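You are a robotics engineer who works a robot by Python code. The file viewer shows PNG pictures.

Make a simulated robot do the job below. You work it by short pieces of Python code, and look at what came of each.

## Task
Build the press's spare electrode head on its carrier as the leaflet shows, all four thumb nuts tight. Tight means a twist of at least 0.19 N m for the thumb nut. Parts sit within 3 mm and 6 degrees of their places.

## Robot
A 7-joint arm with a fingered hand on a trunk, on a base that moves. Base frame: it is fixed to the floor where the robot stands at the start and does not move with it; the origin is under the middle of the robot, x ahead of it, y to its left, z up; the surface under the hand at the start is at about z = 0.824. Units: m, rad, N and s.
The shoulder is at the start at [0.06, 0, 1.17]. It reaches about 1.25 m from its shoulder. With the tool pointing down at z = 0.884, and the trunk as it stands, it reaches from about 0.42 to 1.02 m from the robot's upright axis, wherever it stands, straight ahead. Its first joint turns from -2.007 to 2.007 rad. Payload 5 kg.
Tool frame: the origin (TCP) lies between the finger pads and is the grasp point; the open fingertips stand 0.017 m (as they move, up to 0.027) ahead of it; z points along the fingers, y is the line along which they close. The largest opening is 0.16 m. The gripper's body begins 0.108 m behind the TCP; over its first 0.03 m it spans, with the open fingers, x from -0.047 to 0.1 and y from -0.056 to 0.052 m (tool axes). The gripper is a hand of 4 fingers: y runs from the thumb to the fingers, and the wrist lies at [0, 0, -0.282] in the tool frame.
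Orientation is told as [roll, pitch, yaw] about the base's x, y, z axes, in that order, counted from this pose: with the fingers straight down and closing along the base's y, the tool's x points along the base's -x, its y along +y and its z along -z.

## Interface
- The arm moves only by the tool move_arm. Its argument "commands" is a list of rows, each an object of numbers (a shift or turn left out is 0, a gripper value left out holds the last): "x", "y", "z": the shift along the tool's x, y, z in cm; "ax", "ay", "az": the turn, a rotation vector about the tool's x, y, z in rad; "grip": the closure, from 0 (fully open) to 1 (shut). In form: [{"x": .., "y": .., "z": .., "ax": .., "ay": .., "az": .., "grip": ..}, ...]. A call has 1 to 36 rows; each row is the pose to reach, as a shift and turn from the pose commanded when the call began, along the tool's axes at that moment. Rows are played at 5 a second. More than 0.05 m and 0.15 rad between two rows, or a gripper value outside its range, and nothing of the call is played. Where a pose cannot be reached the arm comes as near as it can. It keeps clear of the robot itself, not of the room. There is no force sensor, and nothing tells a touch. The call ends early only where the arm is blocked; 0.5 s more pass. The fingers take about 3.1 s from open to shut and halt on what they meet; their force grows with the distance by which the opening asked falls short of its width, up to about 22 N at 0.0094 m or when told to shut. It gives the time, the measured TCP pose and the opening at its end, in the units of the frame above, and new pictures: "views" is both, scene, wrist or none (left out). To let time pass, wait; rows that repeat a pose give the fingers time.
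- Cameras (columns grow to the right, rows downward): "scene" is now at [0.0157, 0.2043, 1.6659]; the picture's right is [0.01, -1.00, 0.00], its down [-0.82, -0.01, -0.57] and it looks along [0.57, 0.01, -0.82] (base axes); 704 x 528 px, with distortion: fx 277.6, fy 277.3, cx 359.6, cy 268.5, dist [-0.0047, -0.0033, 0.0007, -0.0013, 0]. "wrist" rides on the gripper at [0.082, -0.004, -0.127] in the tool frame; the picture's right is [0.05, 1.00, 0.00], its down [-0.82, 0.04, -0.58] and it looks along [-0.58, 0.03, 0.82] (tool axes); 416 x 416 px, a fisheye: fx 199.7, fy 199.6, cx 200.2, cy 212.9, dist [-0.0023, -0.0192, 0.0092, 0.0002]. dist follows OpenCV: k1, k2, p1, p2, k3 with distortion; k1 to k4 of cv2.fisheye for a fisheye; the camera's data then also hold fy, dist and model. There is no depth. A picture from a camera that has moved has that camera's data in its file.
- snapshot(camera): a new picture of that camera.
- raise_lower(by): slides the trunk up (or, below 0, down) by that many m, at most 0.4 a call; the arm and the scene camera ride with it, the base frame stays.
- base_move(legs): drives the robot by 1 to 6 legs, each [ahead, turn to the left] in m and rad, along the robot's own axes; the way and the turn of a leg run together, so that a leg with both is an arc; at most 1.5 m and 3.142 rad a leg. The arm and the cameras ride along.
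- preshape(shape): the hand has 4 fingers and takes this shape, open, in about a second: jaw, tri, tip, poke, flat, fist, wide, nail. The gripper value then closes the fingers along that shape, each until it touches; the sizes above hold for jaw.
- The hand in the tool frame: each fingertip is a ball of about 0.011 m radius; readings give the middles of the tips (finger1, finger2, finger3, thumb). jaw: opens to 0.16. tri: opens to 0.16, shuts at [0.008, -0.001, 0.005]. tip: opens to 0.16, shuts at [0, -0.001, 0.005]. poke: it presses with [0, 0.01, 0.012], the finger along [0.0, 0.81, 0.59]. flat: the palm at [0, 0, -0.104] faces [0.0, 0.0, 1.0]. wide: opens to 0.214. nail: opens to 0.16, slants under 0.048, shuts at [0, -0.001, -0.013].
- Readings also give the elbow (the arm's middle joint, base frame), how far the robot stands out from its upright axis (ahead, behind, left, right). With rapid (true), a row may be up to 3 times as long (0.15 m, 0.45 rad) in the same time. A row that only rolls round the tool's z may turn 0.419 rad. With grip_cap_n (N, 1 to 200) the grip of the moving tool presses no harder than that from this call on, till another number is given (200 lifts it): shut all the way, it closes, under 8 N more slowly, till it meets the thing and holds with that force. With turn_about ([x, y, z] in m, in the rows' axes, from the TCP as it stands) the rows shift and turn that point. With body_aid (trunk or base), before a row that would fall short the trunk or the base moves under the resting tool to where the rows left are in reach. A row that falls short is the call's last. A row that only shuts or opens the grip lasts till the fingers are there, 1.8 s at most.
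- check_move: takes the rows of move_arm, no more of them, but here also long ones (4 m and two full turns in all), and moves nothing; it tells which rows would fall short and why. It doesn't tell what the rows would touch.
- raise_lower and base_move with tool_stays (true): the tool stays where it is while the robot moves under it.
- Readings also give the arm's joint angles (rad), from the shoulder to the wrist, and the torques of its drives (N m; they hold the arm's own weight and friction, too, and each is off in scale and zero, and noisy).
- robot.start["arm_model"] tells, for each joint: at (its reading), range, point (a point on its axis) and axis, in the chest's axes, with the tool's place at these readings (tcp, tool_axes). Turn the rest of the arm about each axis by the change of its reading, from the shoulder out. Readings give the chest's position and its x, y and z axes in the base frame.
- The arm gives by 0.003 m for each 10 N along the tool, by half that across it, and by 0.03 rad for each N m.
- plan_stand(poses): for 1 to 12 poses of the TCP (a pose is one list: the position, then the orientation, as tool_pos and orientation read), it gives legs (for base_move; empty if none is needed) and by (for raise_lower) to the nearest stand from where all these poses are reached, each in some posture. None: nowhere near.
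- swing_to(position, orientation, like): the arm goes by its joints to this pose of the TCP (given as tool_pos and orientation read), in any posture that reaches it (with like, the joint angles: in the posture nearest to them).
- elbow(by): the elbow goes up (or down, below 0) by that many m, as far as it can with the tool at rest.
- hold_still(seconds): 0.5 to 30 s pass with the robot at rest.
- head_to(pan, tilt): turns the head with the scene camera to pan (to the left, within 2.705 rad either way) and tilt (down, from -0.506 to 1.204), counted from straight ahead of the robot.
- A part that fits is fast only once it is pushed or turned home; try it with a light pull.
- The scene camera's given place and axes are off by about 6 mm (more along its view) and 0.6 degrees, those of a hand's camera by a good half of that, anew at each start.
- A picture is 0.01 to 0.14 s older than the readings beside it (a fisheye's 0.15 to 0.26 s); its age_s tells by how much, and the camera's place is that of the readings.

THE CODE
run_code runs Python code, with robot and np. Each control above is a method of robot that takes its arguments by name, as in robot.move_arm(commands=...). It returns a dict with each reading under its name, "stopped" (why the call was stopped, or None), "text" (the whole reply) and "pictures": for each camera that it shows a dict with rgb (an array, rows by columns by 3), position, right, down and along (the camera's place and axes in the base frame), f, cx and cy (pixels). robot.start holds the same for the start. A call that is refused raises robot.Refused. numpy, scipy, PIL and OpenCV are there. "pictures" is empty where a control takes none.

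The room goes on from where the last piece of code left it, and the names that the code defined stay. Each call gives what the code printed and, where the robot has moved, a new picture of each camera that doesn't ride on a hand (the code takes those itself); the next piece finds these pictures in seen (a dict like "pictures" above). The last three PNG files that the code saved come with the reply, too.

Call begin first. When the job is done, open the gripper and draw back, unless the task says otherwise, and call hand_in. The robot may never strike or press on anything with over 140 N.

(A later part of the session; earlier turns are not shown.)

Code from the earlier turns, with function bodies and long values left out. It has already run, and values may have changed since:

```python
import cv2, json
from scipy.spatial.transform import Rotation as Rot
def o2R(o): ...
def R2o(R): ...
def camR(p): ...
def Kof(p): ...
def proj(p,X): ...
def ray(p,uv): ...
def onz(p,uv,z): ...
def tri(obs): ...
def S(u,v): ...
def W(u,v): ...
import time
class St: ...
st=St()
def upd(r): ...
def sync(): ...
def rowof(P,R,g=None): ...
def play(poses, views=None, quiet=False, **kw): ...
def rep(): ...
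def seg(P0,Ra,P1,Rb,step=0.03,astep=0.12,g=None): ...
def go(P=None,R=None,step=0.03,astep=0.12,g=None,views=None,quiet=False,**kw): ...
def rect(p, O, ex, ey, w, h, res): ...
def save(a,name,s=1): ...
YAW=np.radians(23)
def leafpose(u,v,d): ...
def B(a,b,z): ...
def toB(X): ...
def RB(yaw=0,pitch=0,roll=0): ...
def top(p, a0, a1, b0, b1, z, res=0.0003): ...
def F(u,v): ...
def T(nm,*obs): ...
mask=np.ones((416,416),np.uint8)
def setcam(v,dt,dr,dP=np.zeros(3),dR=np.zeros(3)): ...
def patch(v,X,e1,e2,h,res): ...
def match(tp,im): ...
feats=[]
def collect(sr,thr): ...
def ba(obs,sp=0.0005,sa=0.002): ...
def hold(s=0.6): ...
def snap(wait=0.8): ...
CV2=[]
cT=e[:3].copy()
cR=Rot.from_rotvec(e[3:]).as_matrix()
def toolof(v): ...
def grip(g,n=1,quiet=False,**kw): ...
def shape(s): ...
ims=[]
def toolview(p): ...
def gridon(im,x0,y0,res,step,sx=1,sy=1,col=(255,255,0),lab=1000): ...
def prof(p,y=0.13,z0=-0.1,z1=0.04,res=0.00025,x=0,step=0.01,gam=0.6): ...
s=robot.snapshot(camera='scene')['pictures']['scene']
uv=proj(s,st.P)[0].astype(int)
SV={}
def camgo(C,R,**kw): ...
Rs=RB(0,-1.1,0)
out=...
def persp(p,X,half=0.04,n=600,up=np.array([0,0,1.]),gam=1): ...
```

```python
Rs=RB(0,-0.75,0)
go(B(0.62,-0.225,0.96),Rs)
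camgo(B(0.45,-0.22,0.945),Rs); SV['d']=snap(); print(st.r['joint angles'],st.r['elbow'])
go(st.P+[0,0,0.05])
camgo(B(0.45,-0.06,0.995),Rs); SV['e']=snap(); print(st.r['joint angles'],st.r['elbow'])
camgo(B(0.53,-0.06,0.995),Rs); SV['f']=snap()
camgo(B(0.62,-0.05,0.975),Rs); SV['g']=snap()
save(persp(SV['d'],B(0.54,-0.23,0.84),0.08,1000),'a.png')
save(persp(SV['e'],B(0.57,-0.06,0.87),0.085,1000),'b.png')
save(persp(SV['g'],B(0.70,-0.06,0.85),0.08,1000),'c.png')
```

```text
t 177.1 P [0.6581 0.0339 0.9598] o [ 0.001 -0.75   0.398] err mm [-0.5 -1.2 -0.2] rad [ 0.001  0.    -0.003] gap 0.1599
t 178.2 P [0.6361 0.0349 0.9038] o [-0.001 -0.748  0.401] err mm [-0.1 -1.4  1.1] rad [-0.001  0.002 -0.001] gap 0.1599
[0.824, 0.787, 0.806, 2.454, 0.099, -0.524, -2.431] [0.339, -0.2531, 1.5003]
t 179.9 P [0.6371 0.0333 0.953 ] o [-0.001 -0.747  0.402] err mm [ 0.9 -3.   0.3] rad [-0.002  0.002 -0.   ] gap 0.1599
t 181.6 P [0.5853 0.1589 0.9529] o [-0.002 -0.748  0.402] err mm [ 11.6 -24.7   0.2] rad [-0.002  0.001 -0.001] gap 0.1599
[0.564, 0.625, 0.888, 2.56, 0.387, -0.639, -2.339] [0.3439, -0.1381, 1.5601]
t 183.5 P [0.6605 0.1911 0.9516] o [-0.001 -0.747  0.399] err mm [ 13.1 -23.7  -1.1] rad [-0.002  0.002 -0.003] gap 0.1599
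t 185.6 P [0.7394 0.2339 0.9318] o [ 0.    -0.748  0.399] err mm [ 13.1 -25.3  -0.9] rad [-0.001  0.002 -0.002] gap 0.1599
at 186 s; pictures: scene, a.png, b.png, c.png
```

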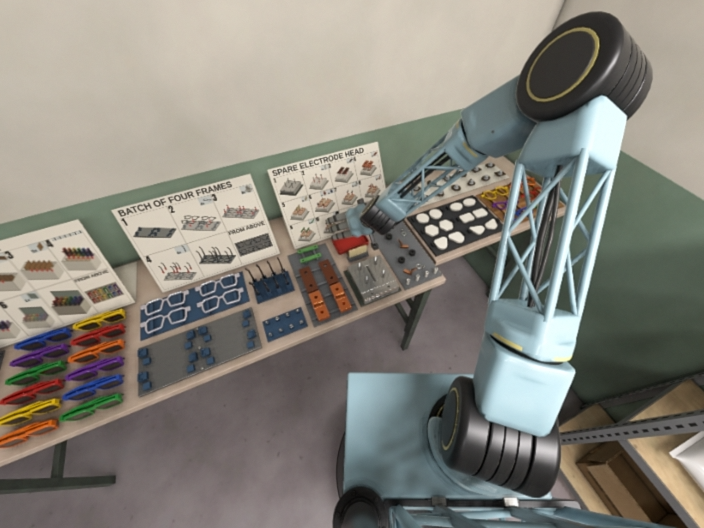

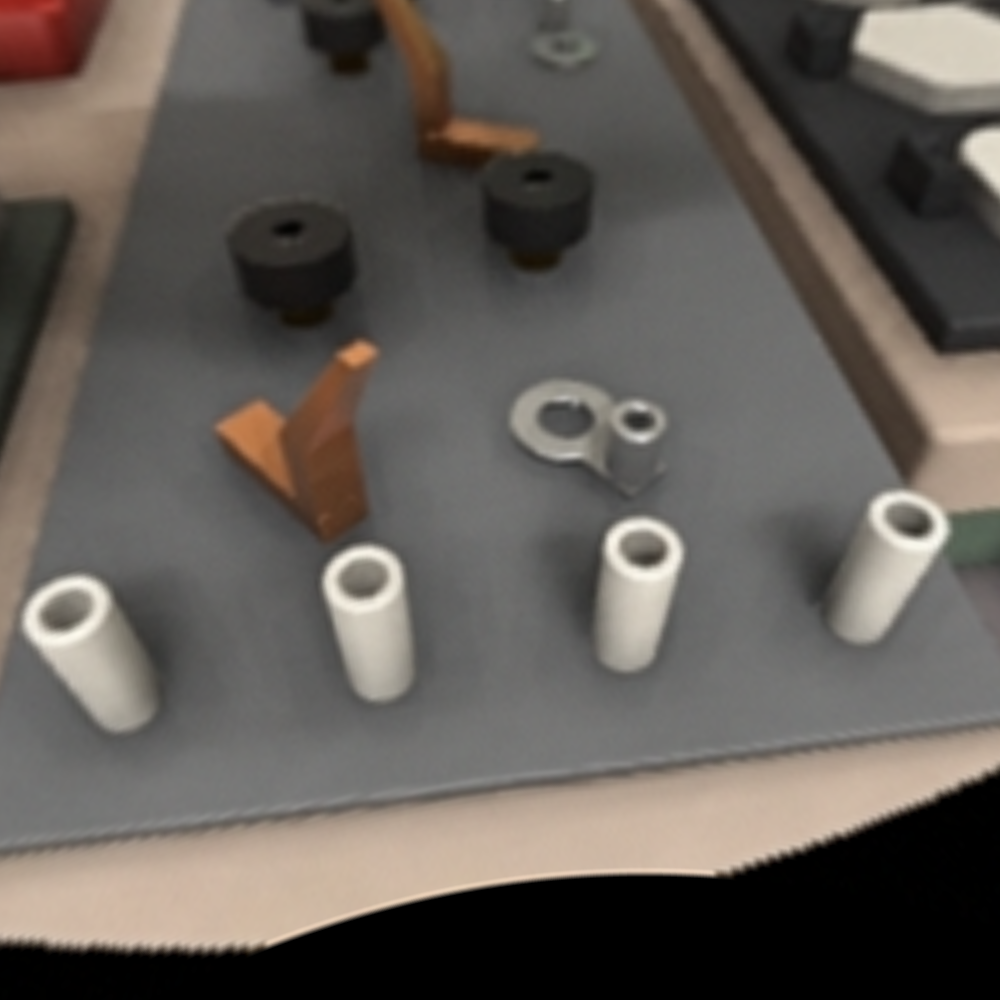

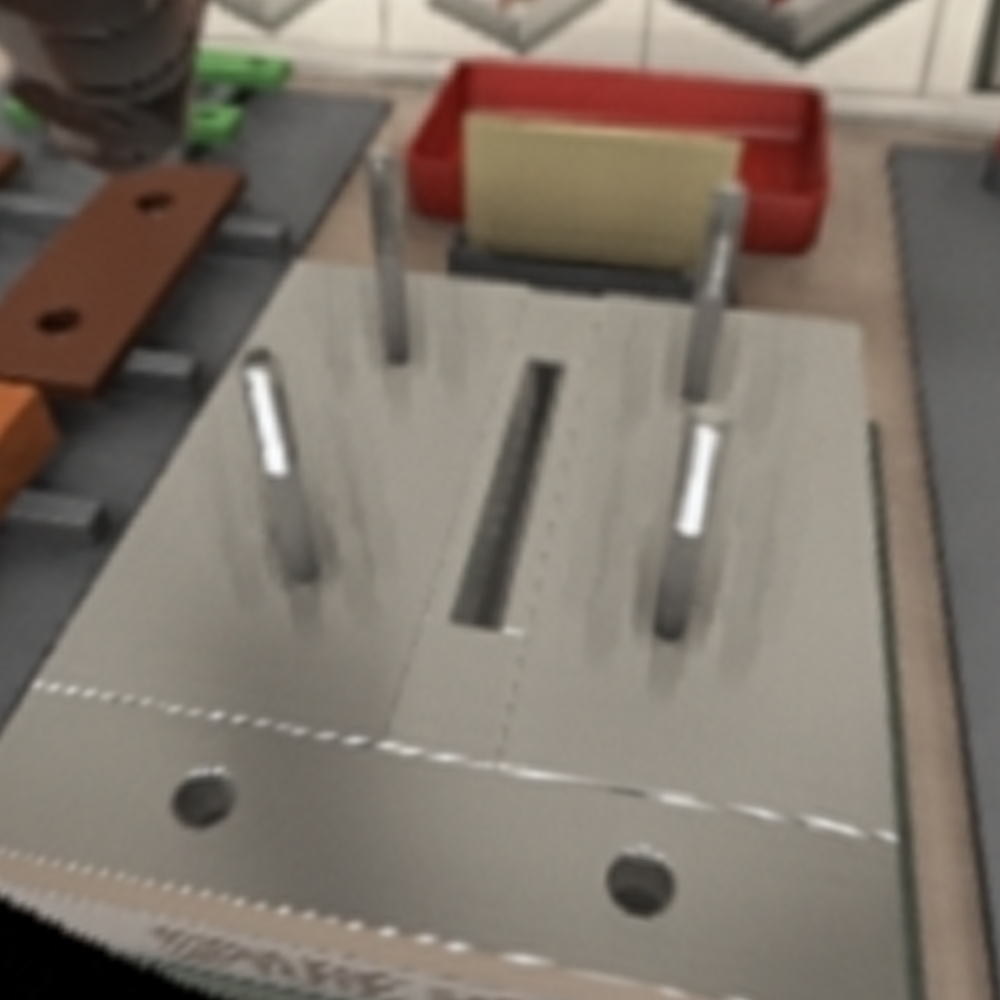

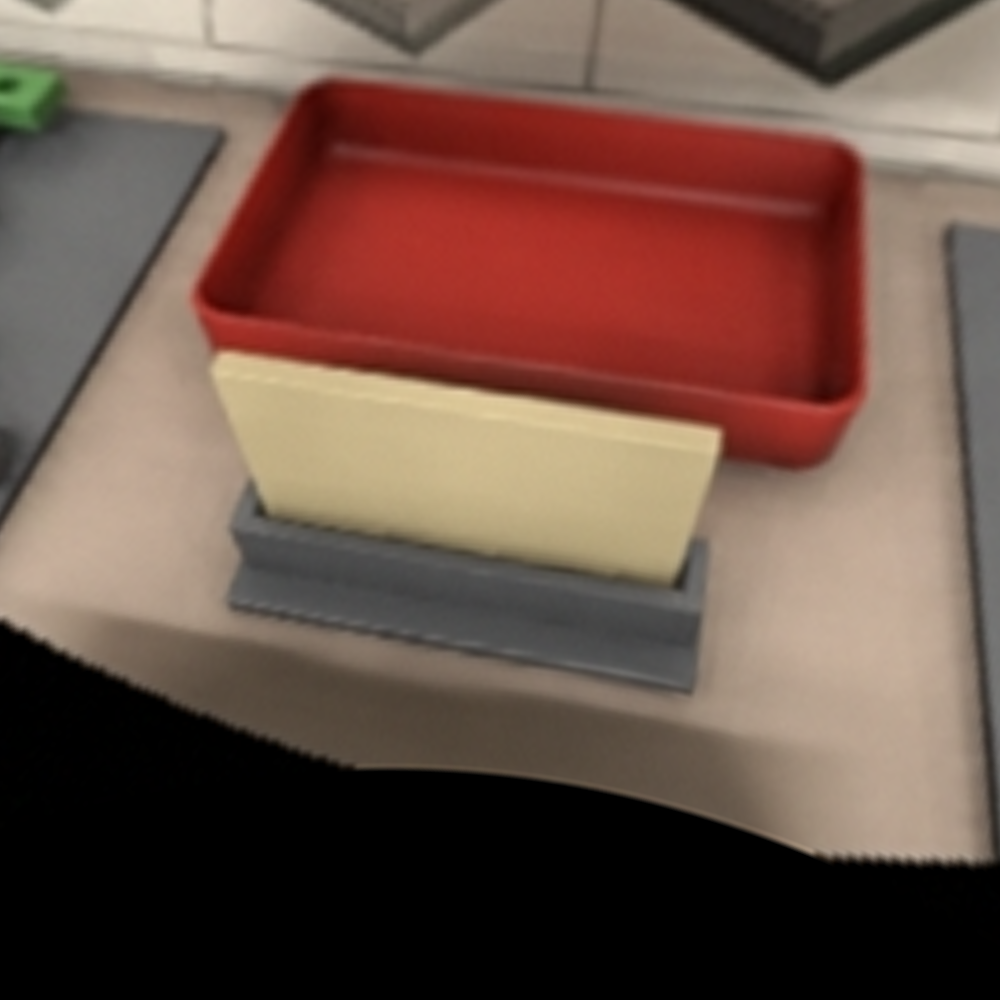

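```python
st.P=st.P+np.array([0.0127,-0.0245,-0.0005])
_BASEKEYS=set(robot.start.keys())
def play(poses,views=None,quiet=False,tol=0.006,**kw):
    out=None
    for i in range(0,len(poses),36):
        ch=poses[i:i+36]
        rows=[rowof(*q) for q in ch]
        a=dict(commands=rows,**kw)
        out=robot.move_arm(**a); upd(out)
        extra=[k for k in out if k not in _BASEKEYS]
        if out['stopped'] or np.linalg.norm(st.Pm-ch[-1][0])>tol or extra:
            print('!!! STOPPED/SHORT',out['stopped'],extra,'aim',toB(ch[-1][0]),'at',toB(st.Pm)); print(out['text'][:400])
            if out['stopped'] or np.linalg.norm(st.Pm-ch[-1][0])>tol:
                sync(); raise RuntimeError('short')
        st.P=np.array(ch[-1][0],float); st.R=ch[-1][1].copy()
        for q in ch:
            if q[2] is not None: st.g=q[2]
    if not quiet: rep()
    return out
def rep():
    e=toB(st.Pm-st.P)*1000; ea=toB(Rot.from_matrix(st.Rm@st.R.T).as_rotvec())
    print('t %.1f'%st.r['t'],'B',np.round(toB(st.Pm)*1000,1),'yaw %.3f'%(st.r['orientation'][2]-YAW),'err mm',np.round(e,1),'mrad',np.round(ea*1000),'gap',st.r['finger_gap'])
go(st.P+[0,0,0.05])
go(B(0.66,0.07,0.97),RB(0,-0.45,0)); SV['h']=snap(); print(st.r['joint angles'])
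go(B(0.60,0.07,0.92),RB(0,-0.45,0)); SV['i']=snap(); print(st.r['joint angles'])
go(B(0.76,0.07,0.92),RB(0,-0.45,0)); SV['j']=snap()
save(persp(SV['i'],B(0.57,0.1,0.845),0.08,1000),'a.png')
save(persp(SV['j'],B(0.73,0.1,0.84),0.08,1000),'b.png')
```

```text
!!! STOPPED/SHORT None ["joints allow a turn about the tool's z of"] aim [ 0.772  -0.0727  0.9822] at [ 0.7714 -0.0728  0.9822]
t: 187.3
tool_pos: [0.7385, 0.2344, 0.9822]
orientation: [0.0, -0.751, 0.401]
finger_gap: 0.1599
shape: jaw
fingertips: [[0.0295, 0.0879, 0.01], [-0.0002, 0.0902, 0.0066], [-0.0298, 0.0909, 0.0055], [0.0002, -0.0926, 0.0036]]
joint angles: [0.272, 0.637, 0.7, 2.164, 0.665, -0.386, -2.527]
joint torques: [0.41, -29.95, 7.43, -10.61, -0.25, -1.09, -0.59]
elbow: [0.3777, -0.0605, 1.5505]
joints allow
t 187.3 B [771.4 -72.8 982.2] yaw -0.000 err mm [-0.6 -0.1  0. ] mrad [-0. -1. -0.] gap 0.1599
!!! STOPPED/SHORT None ["joints allow a turn about the tool's z of"] aim [0.66 0.07 0.97] at [0.6598 0.0714 0.9687]
t: 191.5
tool_pos: [0.5795, 0.3235, 0.9687]
orientation: [-0.001, -0.45, 0.4]
finger_gap: 0.1599
shape: jaw
fingertips: [[0.0298, 0.0861, 0.0095], [-0.0002, 0.0902, 0.0066], [-0.0298, 0.0909, 0.0055], [0.0002, -0.0926, 0.0036]]
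joint angles: [-1.045, 0.459, -0.518, 2.251, 1.283, 0.129, -2.599]
joint torques: [1.61, -26.21, -3.4, -10.65, 0.35, -0.56, -0.67]
elbow: [0.2065, 0.2073, 1.6022]
joints al
t 191.5 B [659.8  71.4 968.7] yaw -0.001 err mm [-0.2  1.4 -1.3] mrad [-1.  0. -2.] gap 0.1599
[-1.044, 0.459, -0.518, 2.25, 1.281, 0.129, -2.599]
!!! STOPPED/SHORT None ["joints allow a turn about the tool's z of"] aim [0.6  0.07 0.92] at [0.5997 0.0712 0.9197]
t: 194.5
tool_pos: [0.5242, 0.2999, 0.9197]
orientation: [0.003, -0.444, 0.398]
finger_gap: 0.1599
shape: jaw
fingertips: [[0.0298, 0.0861, 0.0095], [-0.0002, 0.0902, 0.0066], [-0.0298, 0.0909, 0.0055], [0.0002, -0.0926, 0.0036]]
joint angles: [-1.56, 0.827, -1.121, 2.393, 1.897, 0.597, -3.002]
joint torques: [0.85, -25.92, -9.53, -6.79, 0.62, -0.3, -0.62]
elbow: [0.105, 0.3788, 1.494]
joints allo
t 194.5 B [599.7  71.2 919.7] yaw -0.003 err mm [-0.3  1.2 -0.3] mrad [ 3.  6. -2.] gap 0.1599
[-1.56, 0.826, -1.119, 2.393, 1.895, 0.595, -3.002]
!!! STOPPED/SHORT None ["joints allow a turn about the tool's z of"] aim [0.76 0.07 0.92] at [0.758  0.0694 0.919 ]
t: 197.0
tool_pos: [0.6706, 0.3601, 0.919]
orientation: [0.0, -0.439, 0.399]
finger_gap: 0.1599
shape: jaw
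fingertips: [[0.0298, 0.0861, 0.0095], [-0.0002, 0.0902, 0.0066], [-0.0298, 0.0909, 0.0055], [0.0002, -0.0926, 0.0036]]
joint angles: [-1.337, 0.946, -1.042, 2.005, 1.602, 0.628, -2.669]
joint torques: [0.85, -33.13, -12.25, -8.45, 0.47, -0.71, -0.58]
elbow: [0.1911, 0.4005, 1.4435]
joints al
t 197.0 B [758.   69.4 919. ] yaw -0.002 err mm [-2.  -0.6 -1. ] mrad [ 0. 11. -2.] gap 0.1599
at 198 s; pictures: scene, a.png, b.png
```

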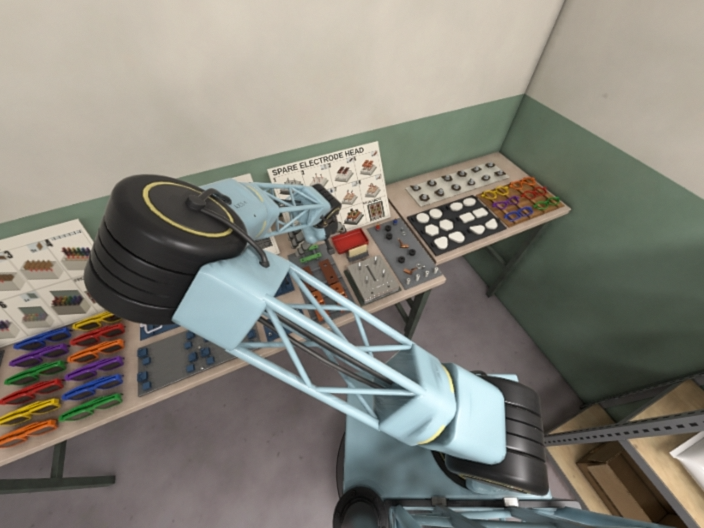

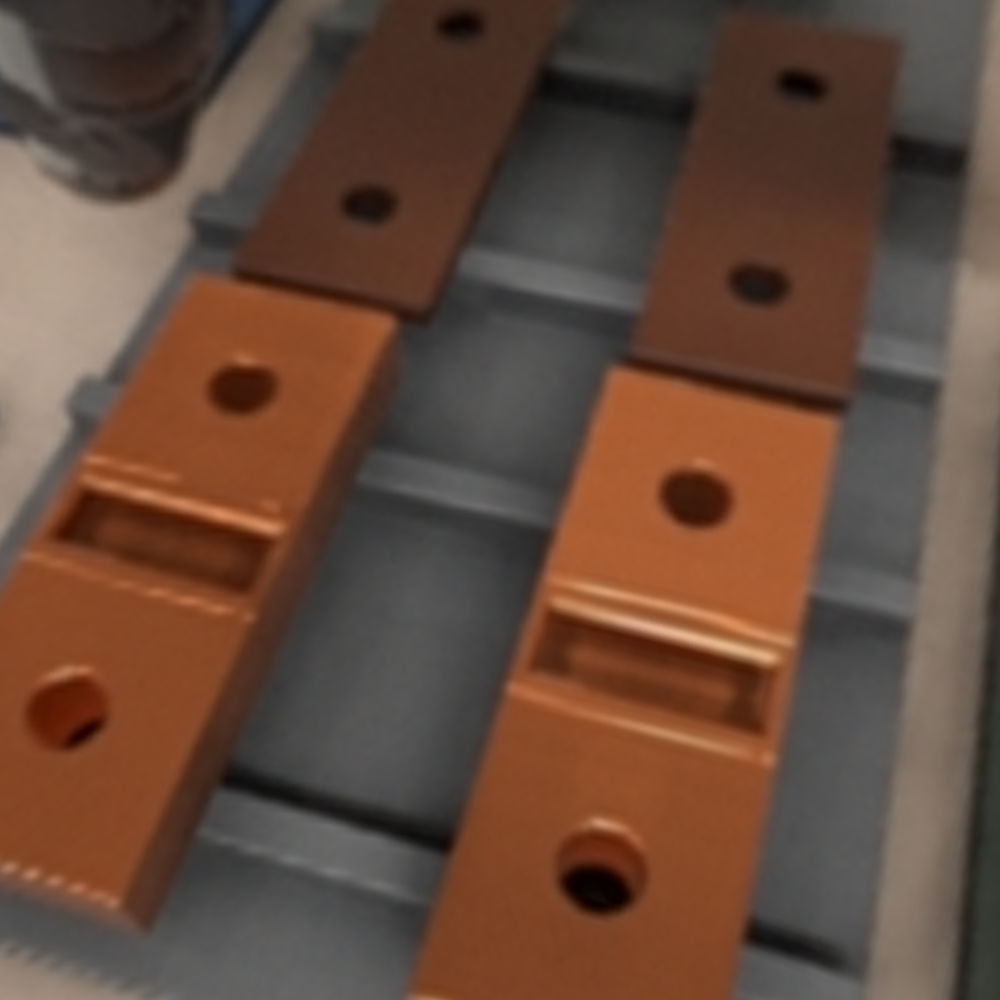

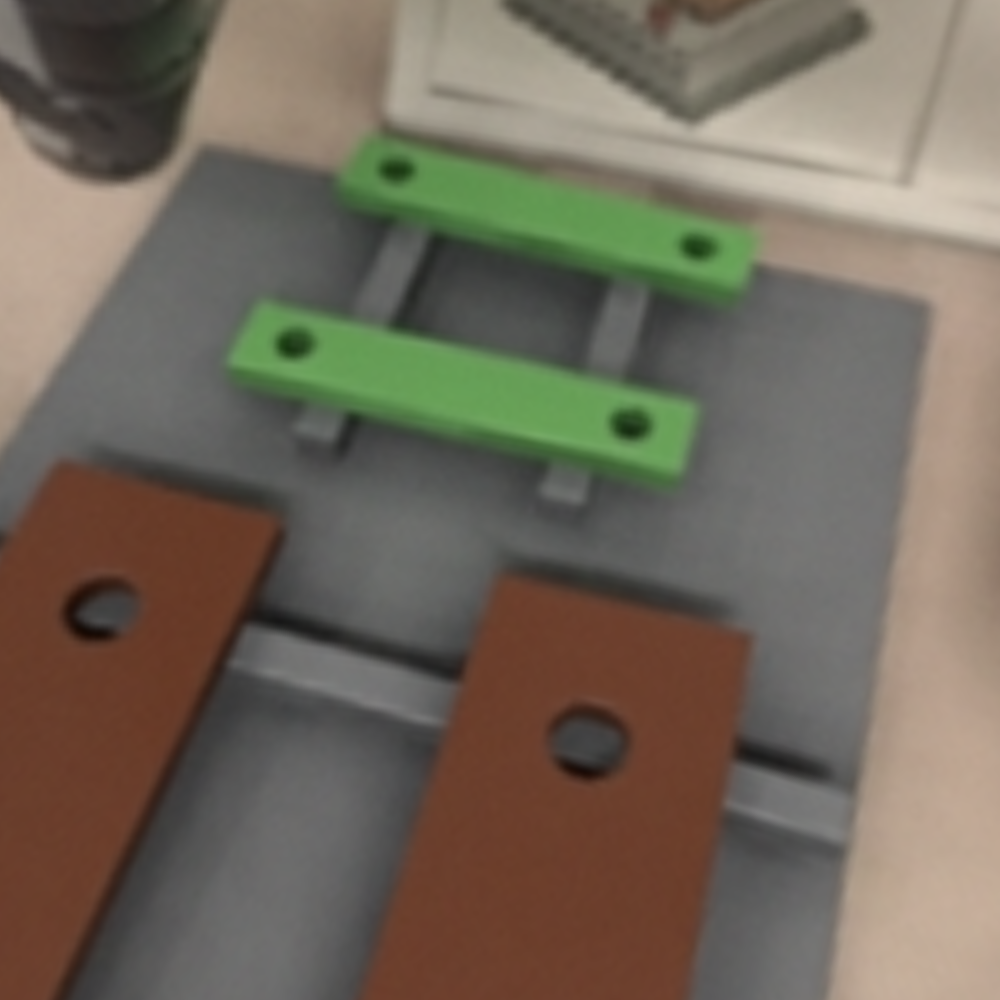

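```python
_BASEKEYS.add("joints allow a turn about the tool's z of")
go(B(0.70,0.05,1.03))
go(B(0.66,-0.06,1.06),RB(0))
print(st.r['joint angles'])
def swing(P,R,like):
    r=robot.swing_to(position=[float(t) for t in P],orientation=[float(t) for t in R2o(R)],like=like); upd(r)
    if r['stopped']: print(r['text'])
    st.P=np.array(P,float); st.R=R.copy(); rep(); print(r['joint angles'],r['elbow'])
swing(B(0.66,-0.06,1.06),RB(0),[-0.3,0.4,0,1.9,0,0.8,-1.6])
# refine new views with the map
allv=CV2+list(SV.values())
x=ba(collect(0.003,0.8)); x=ba(collect(0.002,0.85))
print(np.round(x[6:6+6*len(allv)].reshape(-1,6)*1000,1)[-10:])
```

```text
t 199.3 B [ 699.2   50.  1029.2] yaw -0.002 err mm [-0.8 -0.  -0.8] mrad [ 3.  6. -1.] gap 0.1599
t 200.8 B [ 658.5  -59.4 1058.8] yaw -0.003 err mm [-1.5  0.6 -1.2] mrad [ 2.  3. -3.] gap 0.1599
[-1.248, 0.836, -1.316, 1.899, 0.894, 1.171, -2.379]
t 205.7 B [ 661.4  -59.3 1059. ] yaw -0.000 err mm [ 1.4  0.7 -1. ] mrad [ 3. -0. -0.] gap 0.1599
[-0.311, 0.396, 0.037, 1.899, -0.014, 0.846, -1.618] [0.2805, 0.0733, 1.6133]
n 882 med px 0.05291714318322249 ext [-0.0006  0.0003 -0.004  -0.0008  0.0066  0.002 ] sd [0.0002 0.0002 0.0003 0.0006 0.0007 0.0007] pose sd [0.0005 0.0005 0.0005 0.0011 0.0011 0.0011]
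n 826 med px 0.050040520825803014 ext [-0.0006  0.0003 -0.004  -0.0008  0.0066  0.0021] sd [0.0002 0.0002 0.0003 0.0006 0.0007 0.0007] pose sd [0.0005 0.0005 0.0005 0.0011 0.0011 0.001 ]
[[ 1.  -0.3  0.3 -0.8  0.7  0.6]
 [-0.2 -0.3 -0.5 -0.4  0.8 -0.2]
 [-0.1 -0.1  0.4 -1.5 -1.3 -0.3]
 [ 0.8  0.1 -0.2 -1.7  0.6  0.1]
 [ 0.2  0.6  0.6 -0.2 -1.9  1.7]
 [ 0.4 -0.3  0.7  0.1 -2.5 -1.1]
 [ 0.5  0.4 -0.6 -2.2  1.5  1.2]
 [-0.5 -0.5 -0.2 -0.8  0.3  0.4]
 [-0.1  0.7  0.5  0.2 -0.7  1.3]
 [-0.5  0.4  0.2 -0.7 -0.4  0.5]]
at 206 s; pictures: scene
```

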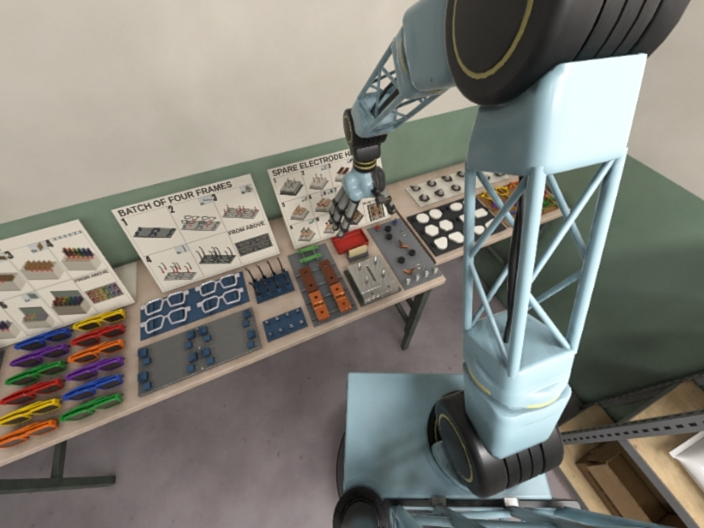

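```python
EXT=x[:6].copy()
def avgtop(views,a0,a1,b0,b1,z,res,mincs=0.6,med=True,maxd=0.33):
    ims=[];ws=[]
    for v in views:
        d=B((a0+a1)/2,(b0+b1)/2,z)-v['position']; dist=np.linalg.norm(d); cs=-d[2]/dist
        if cs<mincs or dist>maxd: continue
        im=top(v,a0,a1,b0,b1,z,res).astype(float); q=dict(v); q['rgb']=mask; m=top(q,a0,a1,b0,b1,z,res)>0
        im[~m]=np.nan; ims.append(im)
    import warnings
    with warnings.catch_warnings():
        warnings.simplefilter('ignore'); o=np.nanmedian(ims,0) if med else np.nanmean(ims,0)
    return np.nan_to_num(o).astype(np.uint8)
def gtop(im,a1,b1,res,step=0.01): return gridon(im,b1,a1,res,step,-1,-1)
save(gtop(avgtop(allv,0.49,0.66,-0.14,0.02,0.8615,0.00015,med=False),0.66,0.02,0.00015),'a.png')
save(gtop(avgtop(allv,0.49,0.73,0.04,0.18,0.850,0.0002,med=True),0.73,0.18,0.0002),'b.png')
save(gtop(avgtop(allv,0.50,0.54,-0.30,-0.16,0.8518,0.0001,med=True),0.54,-0.16,0.0001,0.005),'c.png')
```

```text
at 206 s; pictures: a.png, b.png, c.png
```

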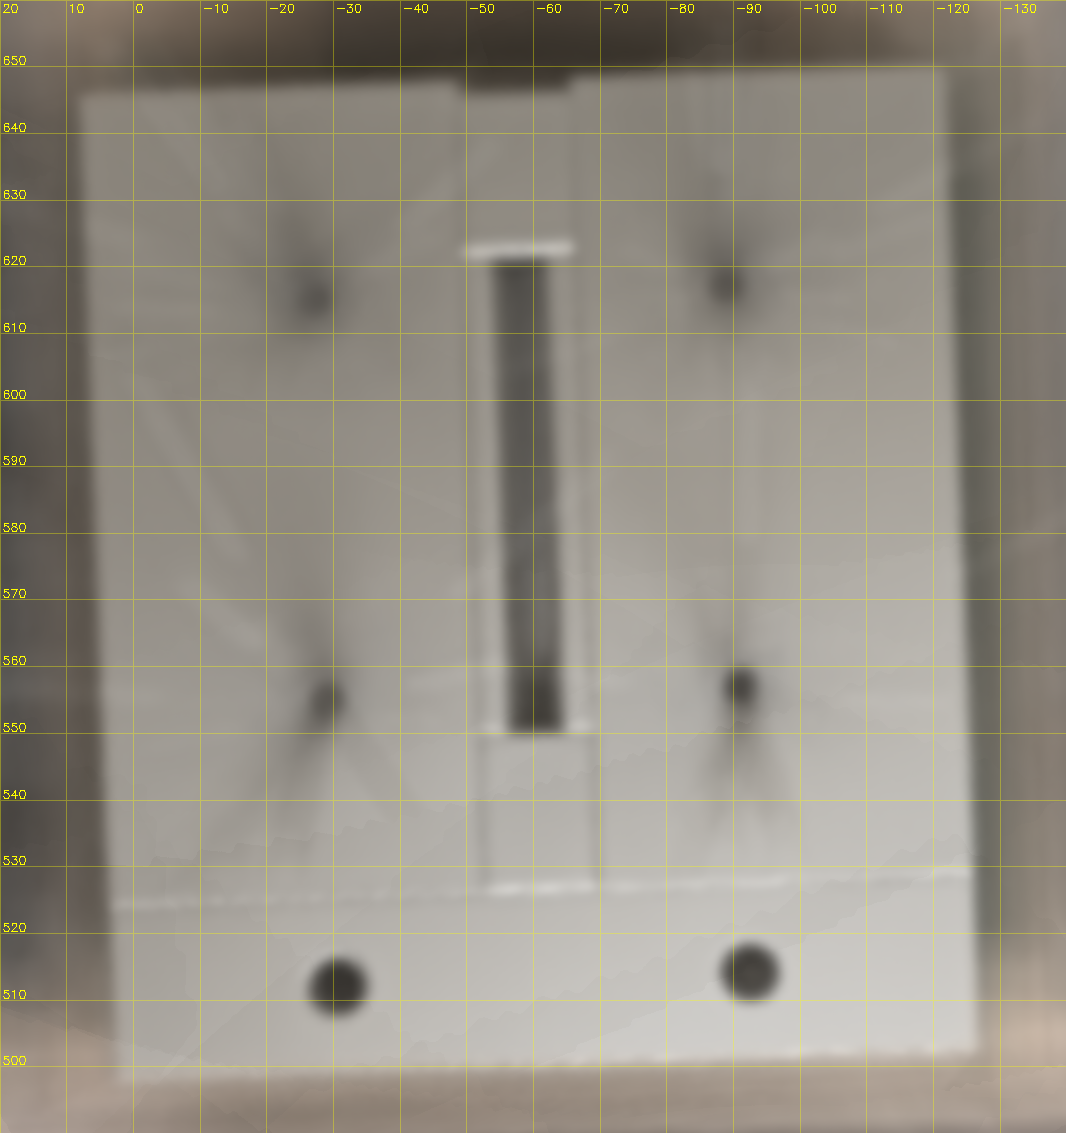

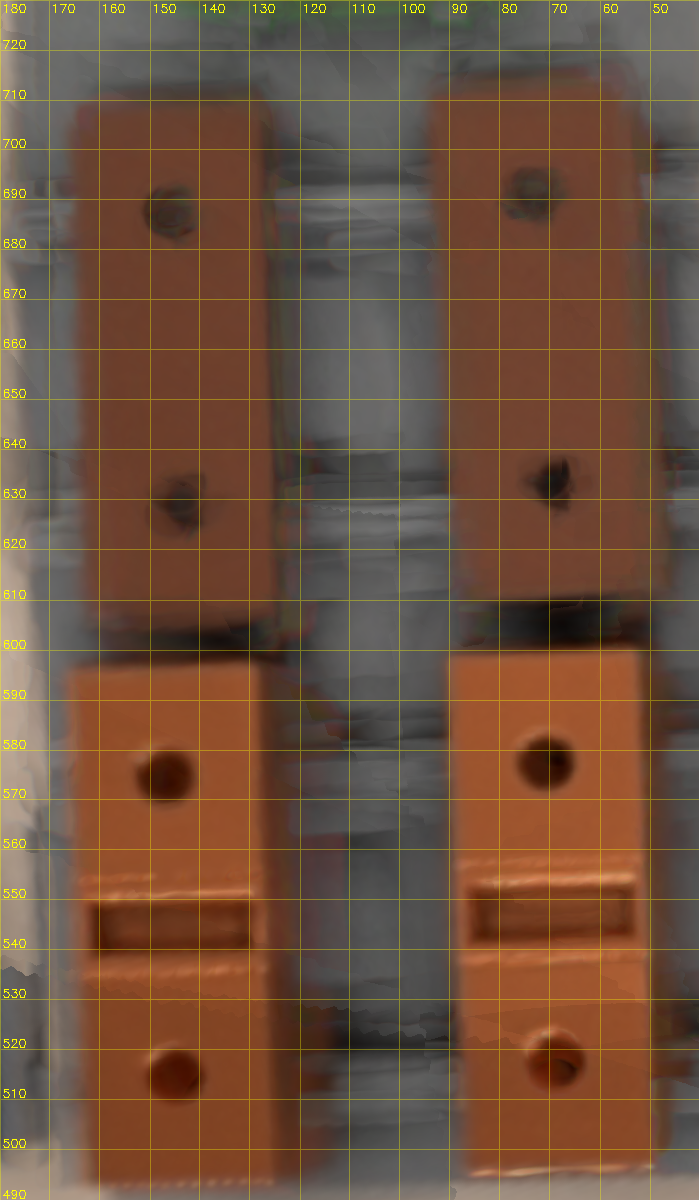

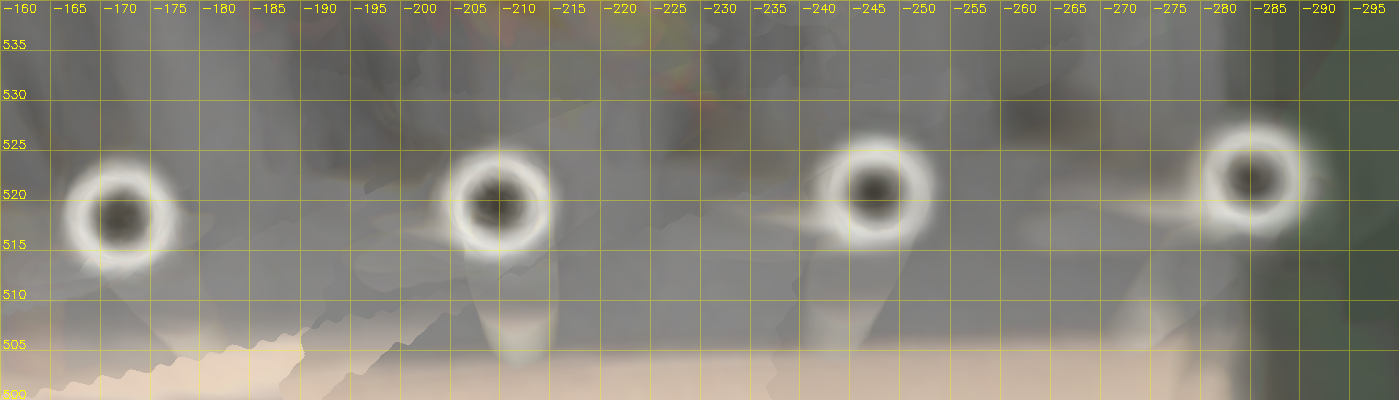

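```python
ORG=B(0.5861,-0.0591,0); YAW=np.radians(23+1.93); Rb=Rot.from_euler('z',YAW).as_matrix()
Bold=lambda a,b,z: Rot.from_euler('z',np.radians(23)).as_matrix()@np.array([a,b,z])
def C(a,b,z): return ORG+Rb@np.array([a,b,z],float)/1000
def toC(X): return (np.array(X)-ORG)@Rb*1000
def dC(a,b,z): return Rb@np.array([a,b,z],float)/1000
def rep():
    e=(st.Pm-st.P)@Rb*1000; ea=Rot.from_matrix(st.Rm@st.R.T).as_rotvec()@Rb
    print('t %.1f'%st.r['t'],'C',np.round(toC(st.Pm),1),'yaw %.3f'%(st.r['orientation'][2]-YAW),'err mm',np.round(e,1),'mrad',np.round(ea*1000),'gap',st.r['finger_gap'])
toB=toC
def top(p,a0,a1,b0,b1,z,res=0.2):
    return rect(p,C(a1,b1,z),dC(0,-1000,0),dC(-1000,0,0),(b1-b0)/1000+1e-9,(a1-a0)/1000+1e-9,res/1000)
def avgtop(views,a0,a1,b0,b1,z,res,mincs=0.6,med=True,maxd=0.33):
    ims=[]
    for v in views:
        d=C((a0+a1)/2,(b0+b1)/2,z)-v['position']; dist=np.linalg.norm(d); cs=-d[2]/dist
        if cs<mincs or dist>maxd: continue
        im=top(v,a0,a1,b0,b1,z,res).astype(float); q=dict(v); q['rgb']=v.get('mask',mask); m=top(q,a0,a1,b0,b1,z,res)>0
        im[~m]=np.nan; ims.append(im)
    import warnings
    with warnings.catch_warnings():
        warnings.simplefilter('ignore'); o=np.nanmedian(ims,0) if med else np.nanmean(ims,0)
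    return np.nan_to_num(o).astype(np.uint8)
def gtop(im,a1,b1,res,step=10): return gridon(im,b1,a1,res,step,-1,-1,lab=1)
def gam(im,g=0.7): return (255*(im/255.)**g).astype(np.uint8)
save(gtop(gam(avgtop(allv,-85,230,-240,-95,829,0.25)),230,-95,0.25),'a.png')
save(gtop(gam(avgtop(allv,-85,230,-240,-95,848,0.25)),230,-95,0.25),'b.png')
save(gtop(gam(avgtop(allv,0,230,-45,230,840,0.22)),230,230,0.22),'c.png')
for f in feats:
    if f['nm']!='leaf': print(f['nm'],toC(f['X']))
```

```text
pl_L_far [115.0408 208.2277 838.5173]
pl_L_near [ 52.0985 206.5734 839.8454]
pl_R_far [116.6232 131.9257 839.7798]
pl_R_near [ 52.5489 129.9487 839.8708]
bl_L_far [ -5.7938 206.4669 849.668 ]
bl_L_near [-63.5386 207.5288 849.2348]
bl_R_far [ -4.5468 130.0987 849.6821]
bl_R_near [-62.186  130.2719 848.8896]
st_near_L [169.4472 200.1916 839.539 ]
st_near_R [168.8641 138.3095 840.1132]
st_far_L [215.6533 196.9633 839.5454]
st_far_R [207.7705 134.1216 839.8625]
holeL [-70.2499  32.1104 860.7336]
holeR [-71.9857 -31.9735 860.958 ]
sl1 [ -71.3715 -115.4971  851.0706]
sl2 [ -70.6429 -148.9536  851.0471]
sl3 [ -70.3951 -187.3238  850.8726]
sl4 [ -71.7123 -224.8064  850.6154]
lug1ring [ -22.1827 -186.1696  828.9176]
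lug2ring [ 141.2735 -213.5907  829.5069]
at 206 s; pictures: a.png, b.png, c.png
```

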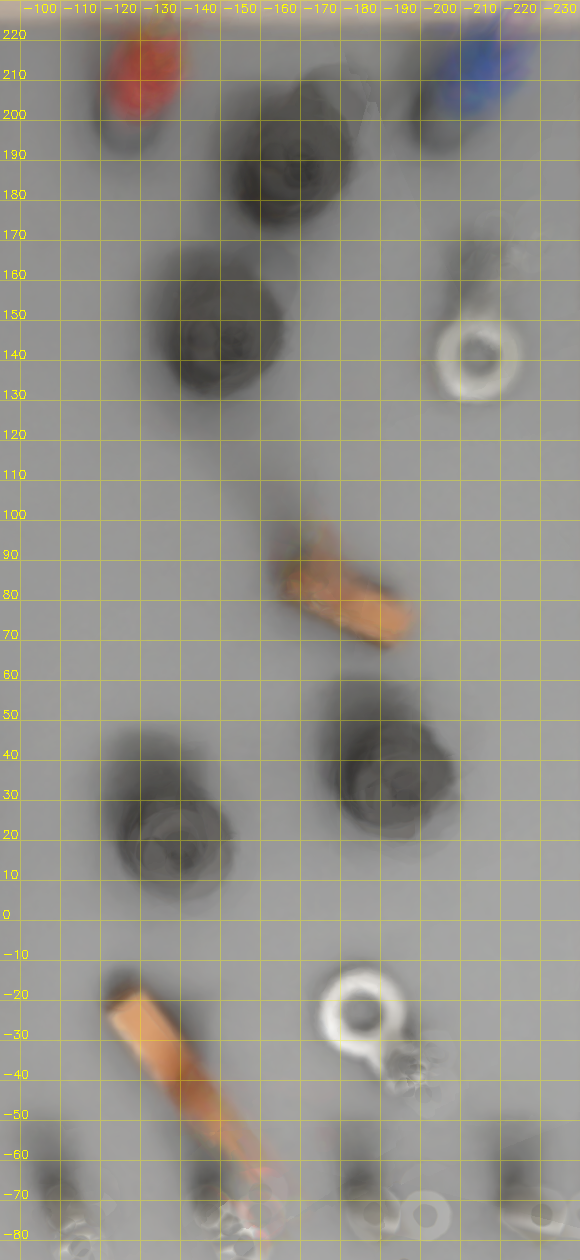

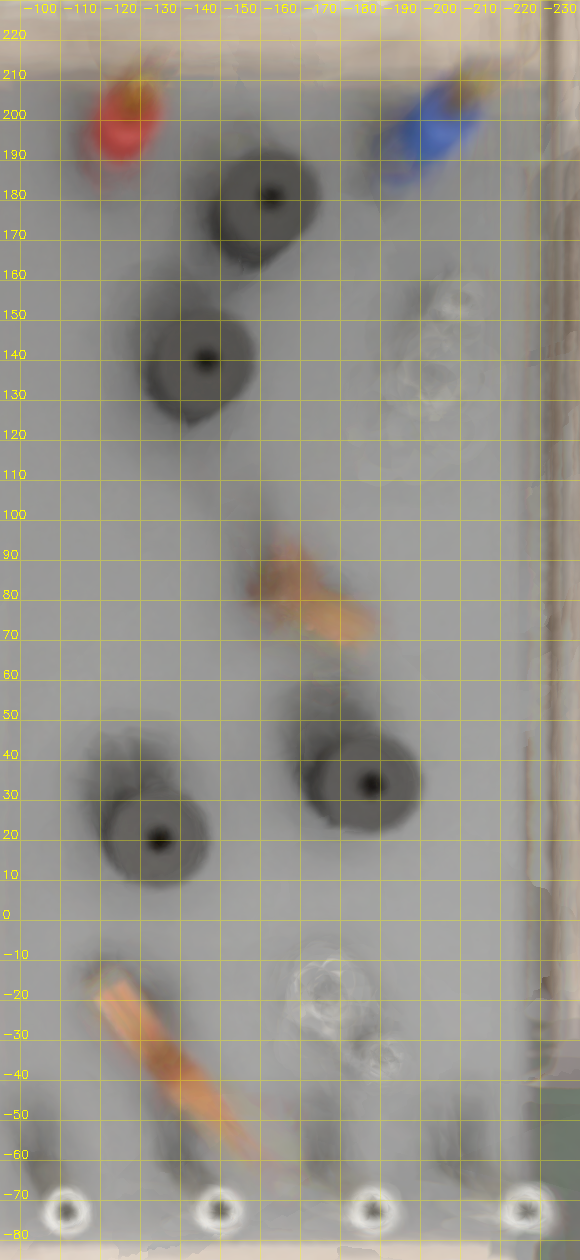

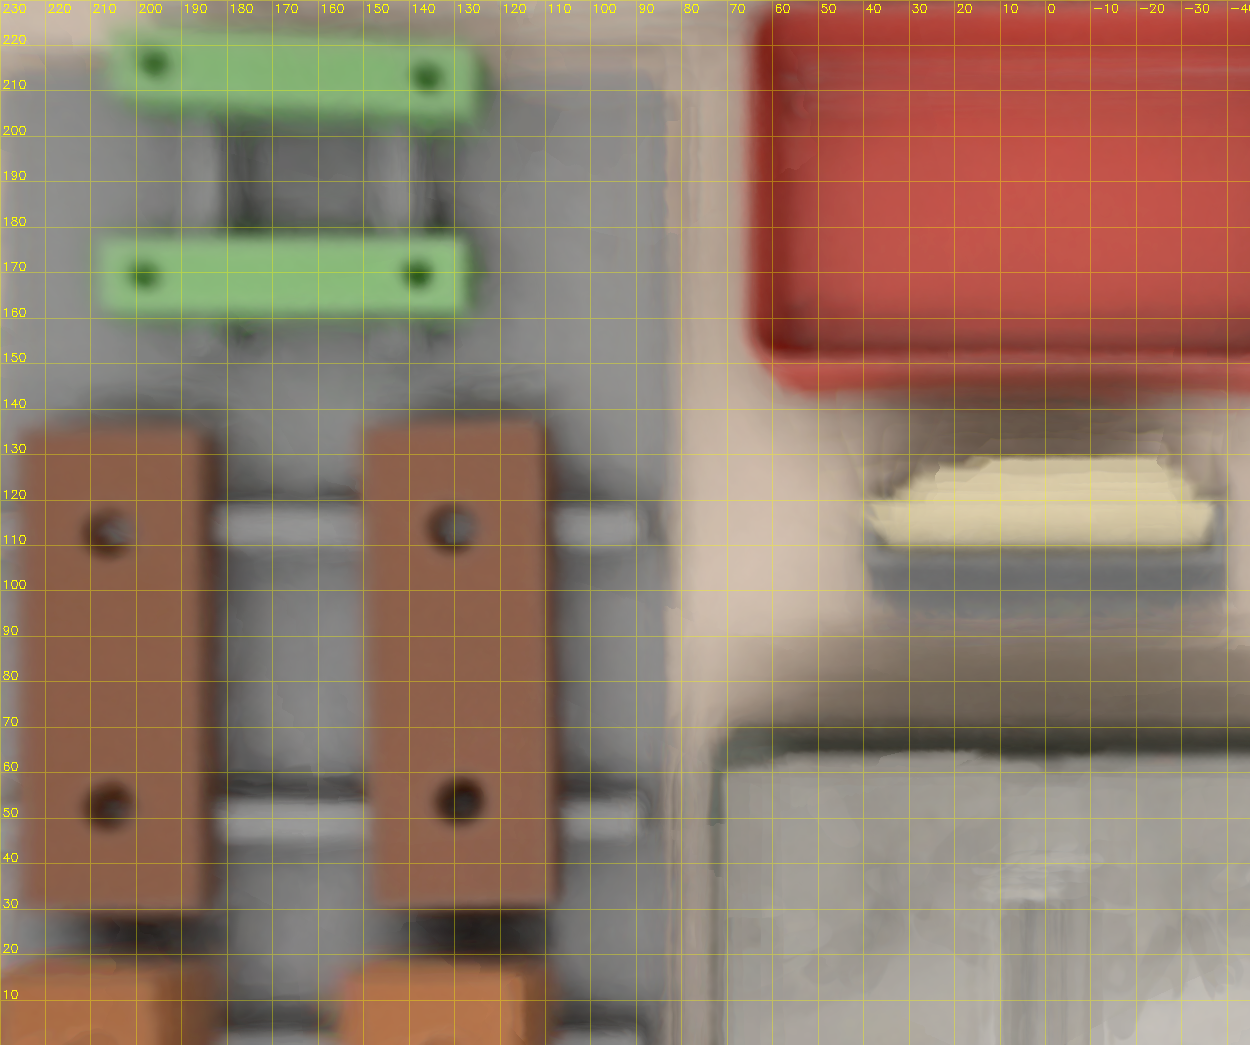

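```python
ea,eb=dC(1000,0,0),dC(0,1000,0)
def sweep(a,b,zs,h=0.008):
    best=None
    for z in zs:
        X=C(a,b,z); ims=[]
        for v in allv:
            d=X-v['position']; dist=np.linalg.norm(d)
            if -d[2]/dist<0.6 or dist>0.36: continue
            im,m=patch(v,X,ea,eb,h,0.0008)
            if m.all():
                im=im-im.mean((0,1)); ims.append(im.ravel()/np.linalg.norm(im))
        if len(ims)<5: continue
        M=np.array(ims); mu=M.mean(0); sc=np.median(M@mu/np.linalg.norm(mu))
        if best is None or sc>best[0]: best=(sc,z,len(ims))
    return best
t=time.time(); nadd=0
for (a0,a1,b0,b1,z,zs,n) in [(-100,70,-80,80,861,[861],14),(-90,230,-245,-85,827,[827,829,848],14),(-60,200,-400,-250,835,range(826,845,2),22),(-90,230,80,260,835,[827,834,840,849],30),(90,230,-75,75,840,range(826,850,3),10),(-90,130,260,380,830,range(826,840,2),12)]:
    im=cv2.cvtColor(avgtop(allv,a0,a1,b0,b1,z,1.0,maxd=0.38),cv2.COLOR_RGB2GRAY)
    pts=cv2.goodFeaturesToTrack(im,n,0.02,13,blockSize=7)
    for x_,y_ in pts[:,0]:
        a,b=a1-y_-.5,b1-x_-.5
        if any(np.linalg.norm(toC(f['X'])[:2]-[a,b])<8 for f in feats if f['nm']!='leaf'): continue
        s_=sweep(a,b,zs)
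        if s_ and s_[0]>0.9: feats.append(dict(X=C(a,b,s_[1]),e1=ea,e2=eb,h=0.008,nm='auto')); nadd+=1
for a,b,z in [(36,0,861),(-36,0,861),(61,65,861),(61,-65,861),(-87,65,861),(-87,-65,861),(20.2,-134.8,848),(34,-188,848),(140,-146.5,848),(181,-163,848)]:
    feats.append(dict(X=C(a,b,z),e1=ea,e2=eb,h=0.008,nm='auto'))
print(nadd,time.time()-t)
OBS=collect(0.002,0.88); x=ba(OBS); OBS=collect(0.0016,0.88); x=ba(OBS); EXT=x[:6].copy()
for fi,f in enumerate(feats):
    o=OBS[OBS[:,0]==fi]; f['views']=[]
    e=[np.linalg.norm(proj(allv[int(k[1])],f['X'])[0]-k[2:]) for k in o]
    f['views']=[int(k[1]) for k,e_ in zip(o,e) if e_<0.25]; f['rms']=np.median(e) if len(e) else 9
    f['on']=len(f['views'])>=4 and f['rms']<0.2
print(sum(f['on'] for f in feats),len(feats))
print([ (np.round(toC(f['X']),1).tolist()) for f in feats if f['on'] and f['nm']!='leaf'])
e=np.array([np.r_[v['R'].T@(v['position']-v['P']),Rot.from_matrix(v['R'].T@camR(v)).as_rotvec()] for v in allv]).mean(0)
cT=e[:3].copy(); cR=Rot.from_rotvec(e[3:]).as_matrix(); print(e)
```

```text
23 42.139753341674805
n 1035 med px 0.05821825700161298 ext [-0.0007  0.0002 -0.0041 -0.0006  0.0067  0.0022] sd [0.0002 0.0002 0.0003 0.0006 0.0006 0.0007] pose sd [0.0005 0.0005 0.0005 0.0011 0.0013 0.001 ]
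n 1061 med px 0.058514205101673156 ext [-0.0006  0.0001 -0.0041 -0.0007  0.0067  0.0022] sd [0.0002 0.0002 0.0003 0.0006 0.0006 0.0006] pose sd [0.0005 0.0005 0.0006 0.0011 0.0013 0.0011]
75 114
[[52.3, 206.4, 839.7], [52.5, 130.0, 839.8], [-5.7, 206.5, 849.5], [-4.3, 129.8, 849.7], [169.6, 200.1, 839.6], [168.7, 138.1, 840.2], [216.0, 197.0, 839.7], [208.0, 134.4, 840.0], [-70.1, 32.1, 860.5], [-71.8, -32.1, 861.1], [-21.9, -186.0, 829.0], [141.3, -213.0, 829.7], [-6.8, 139.9, 849.5], [217.0, 137.8, 839.9], [116.6, 183.2, 835.8], [148.1, -59.5, 838.8], [224.7, 61.5, 839.7], [35.6, -0.5, 861.1], [-36.1, 0.1, 861.1], [19.4, -134.8, 846.4], [33.5, -188.3, 846.6], [140.4, -146.3, 846.5], [181.6, -162.4, 846.4]]
[ 0.0806 -0.0049 -0.1321 -0.4967 -0.4612  1.4669]
at 206 s; pictures: none, as the robot has not moved
```

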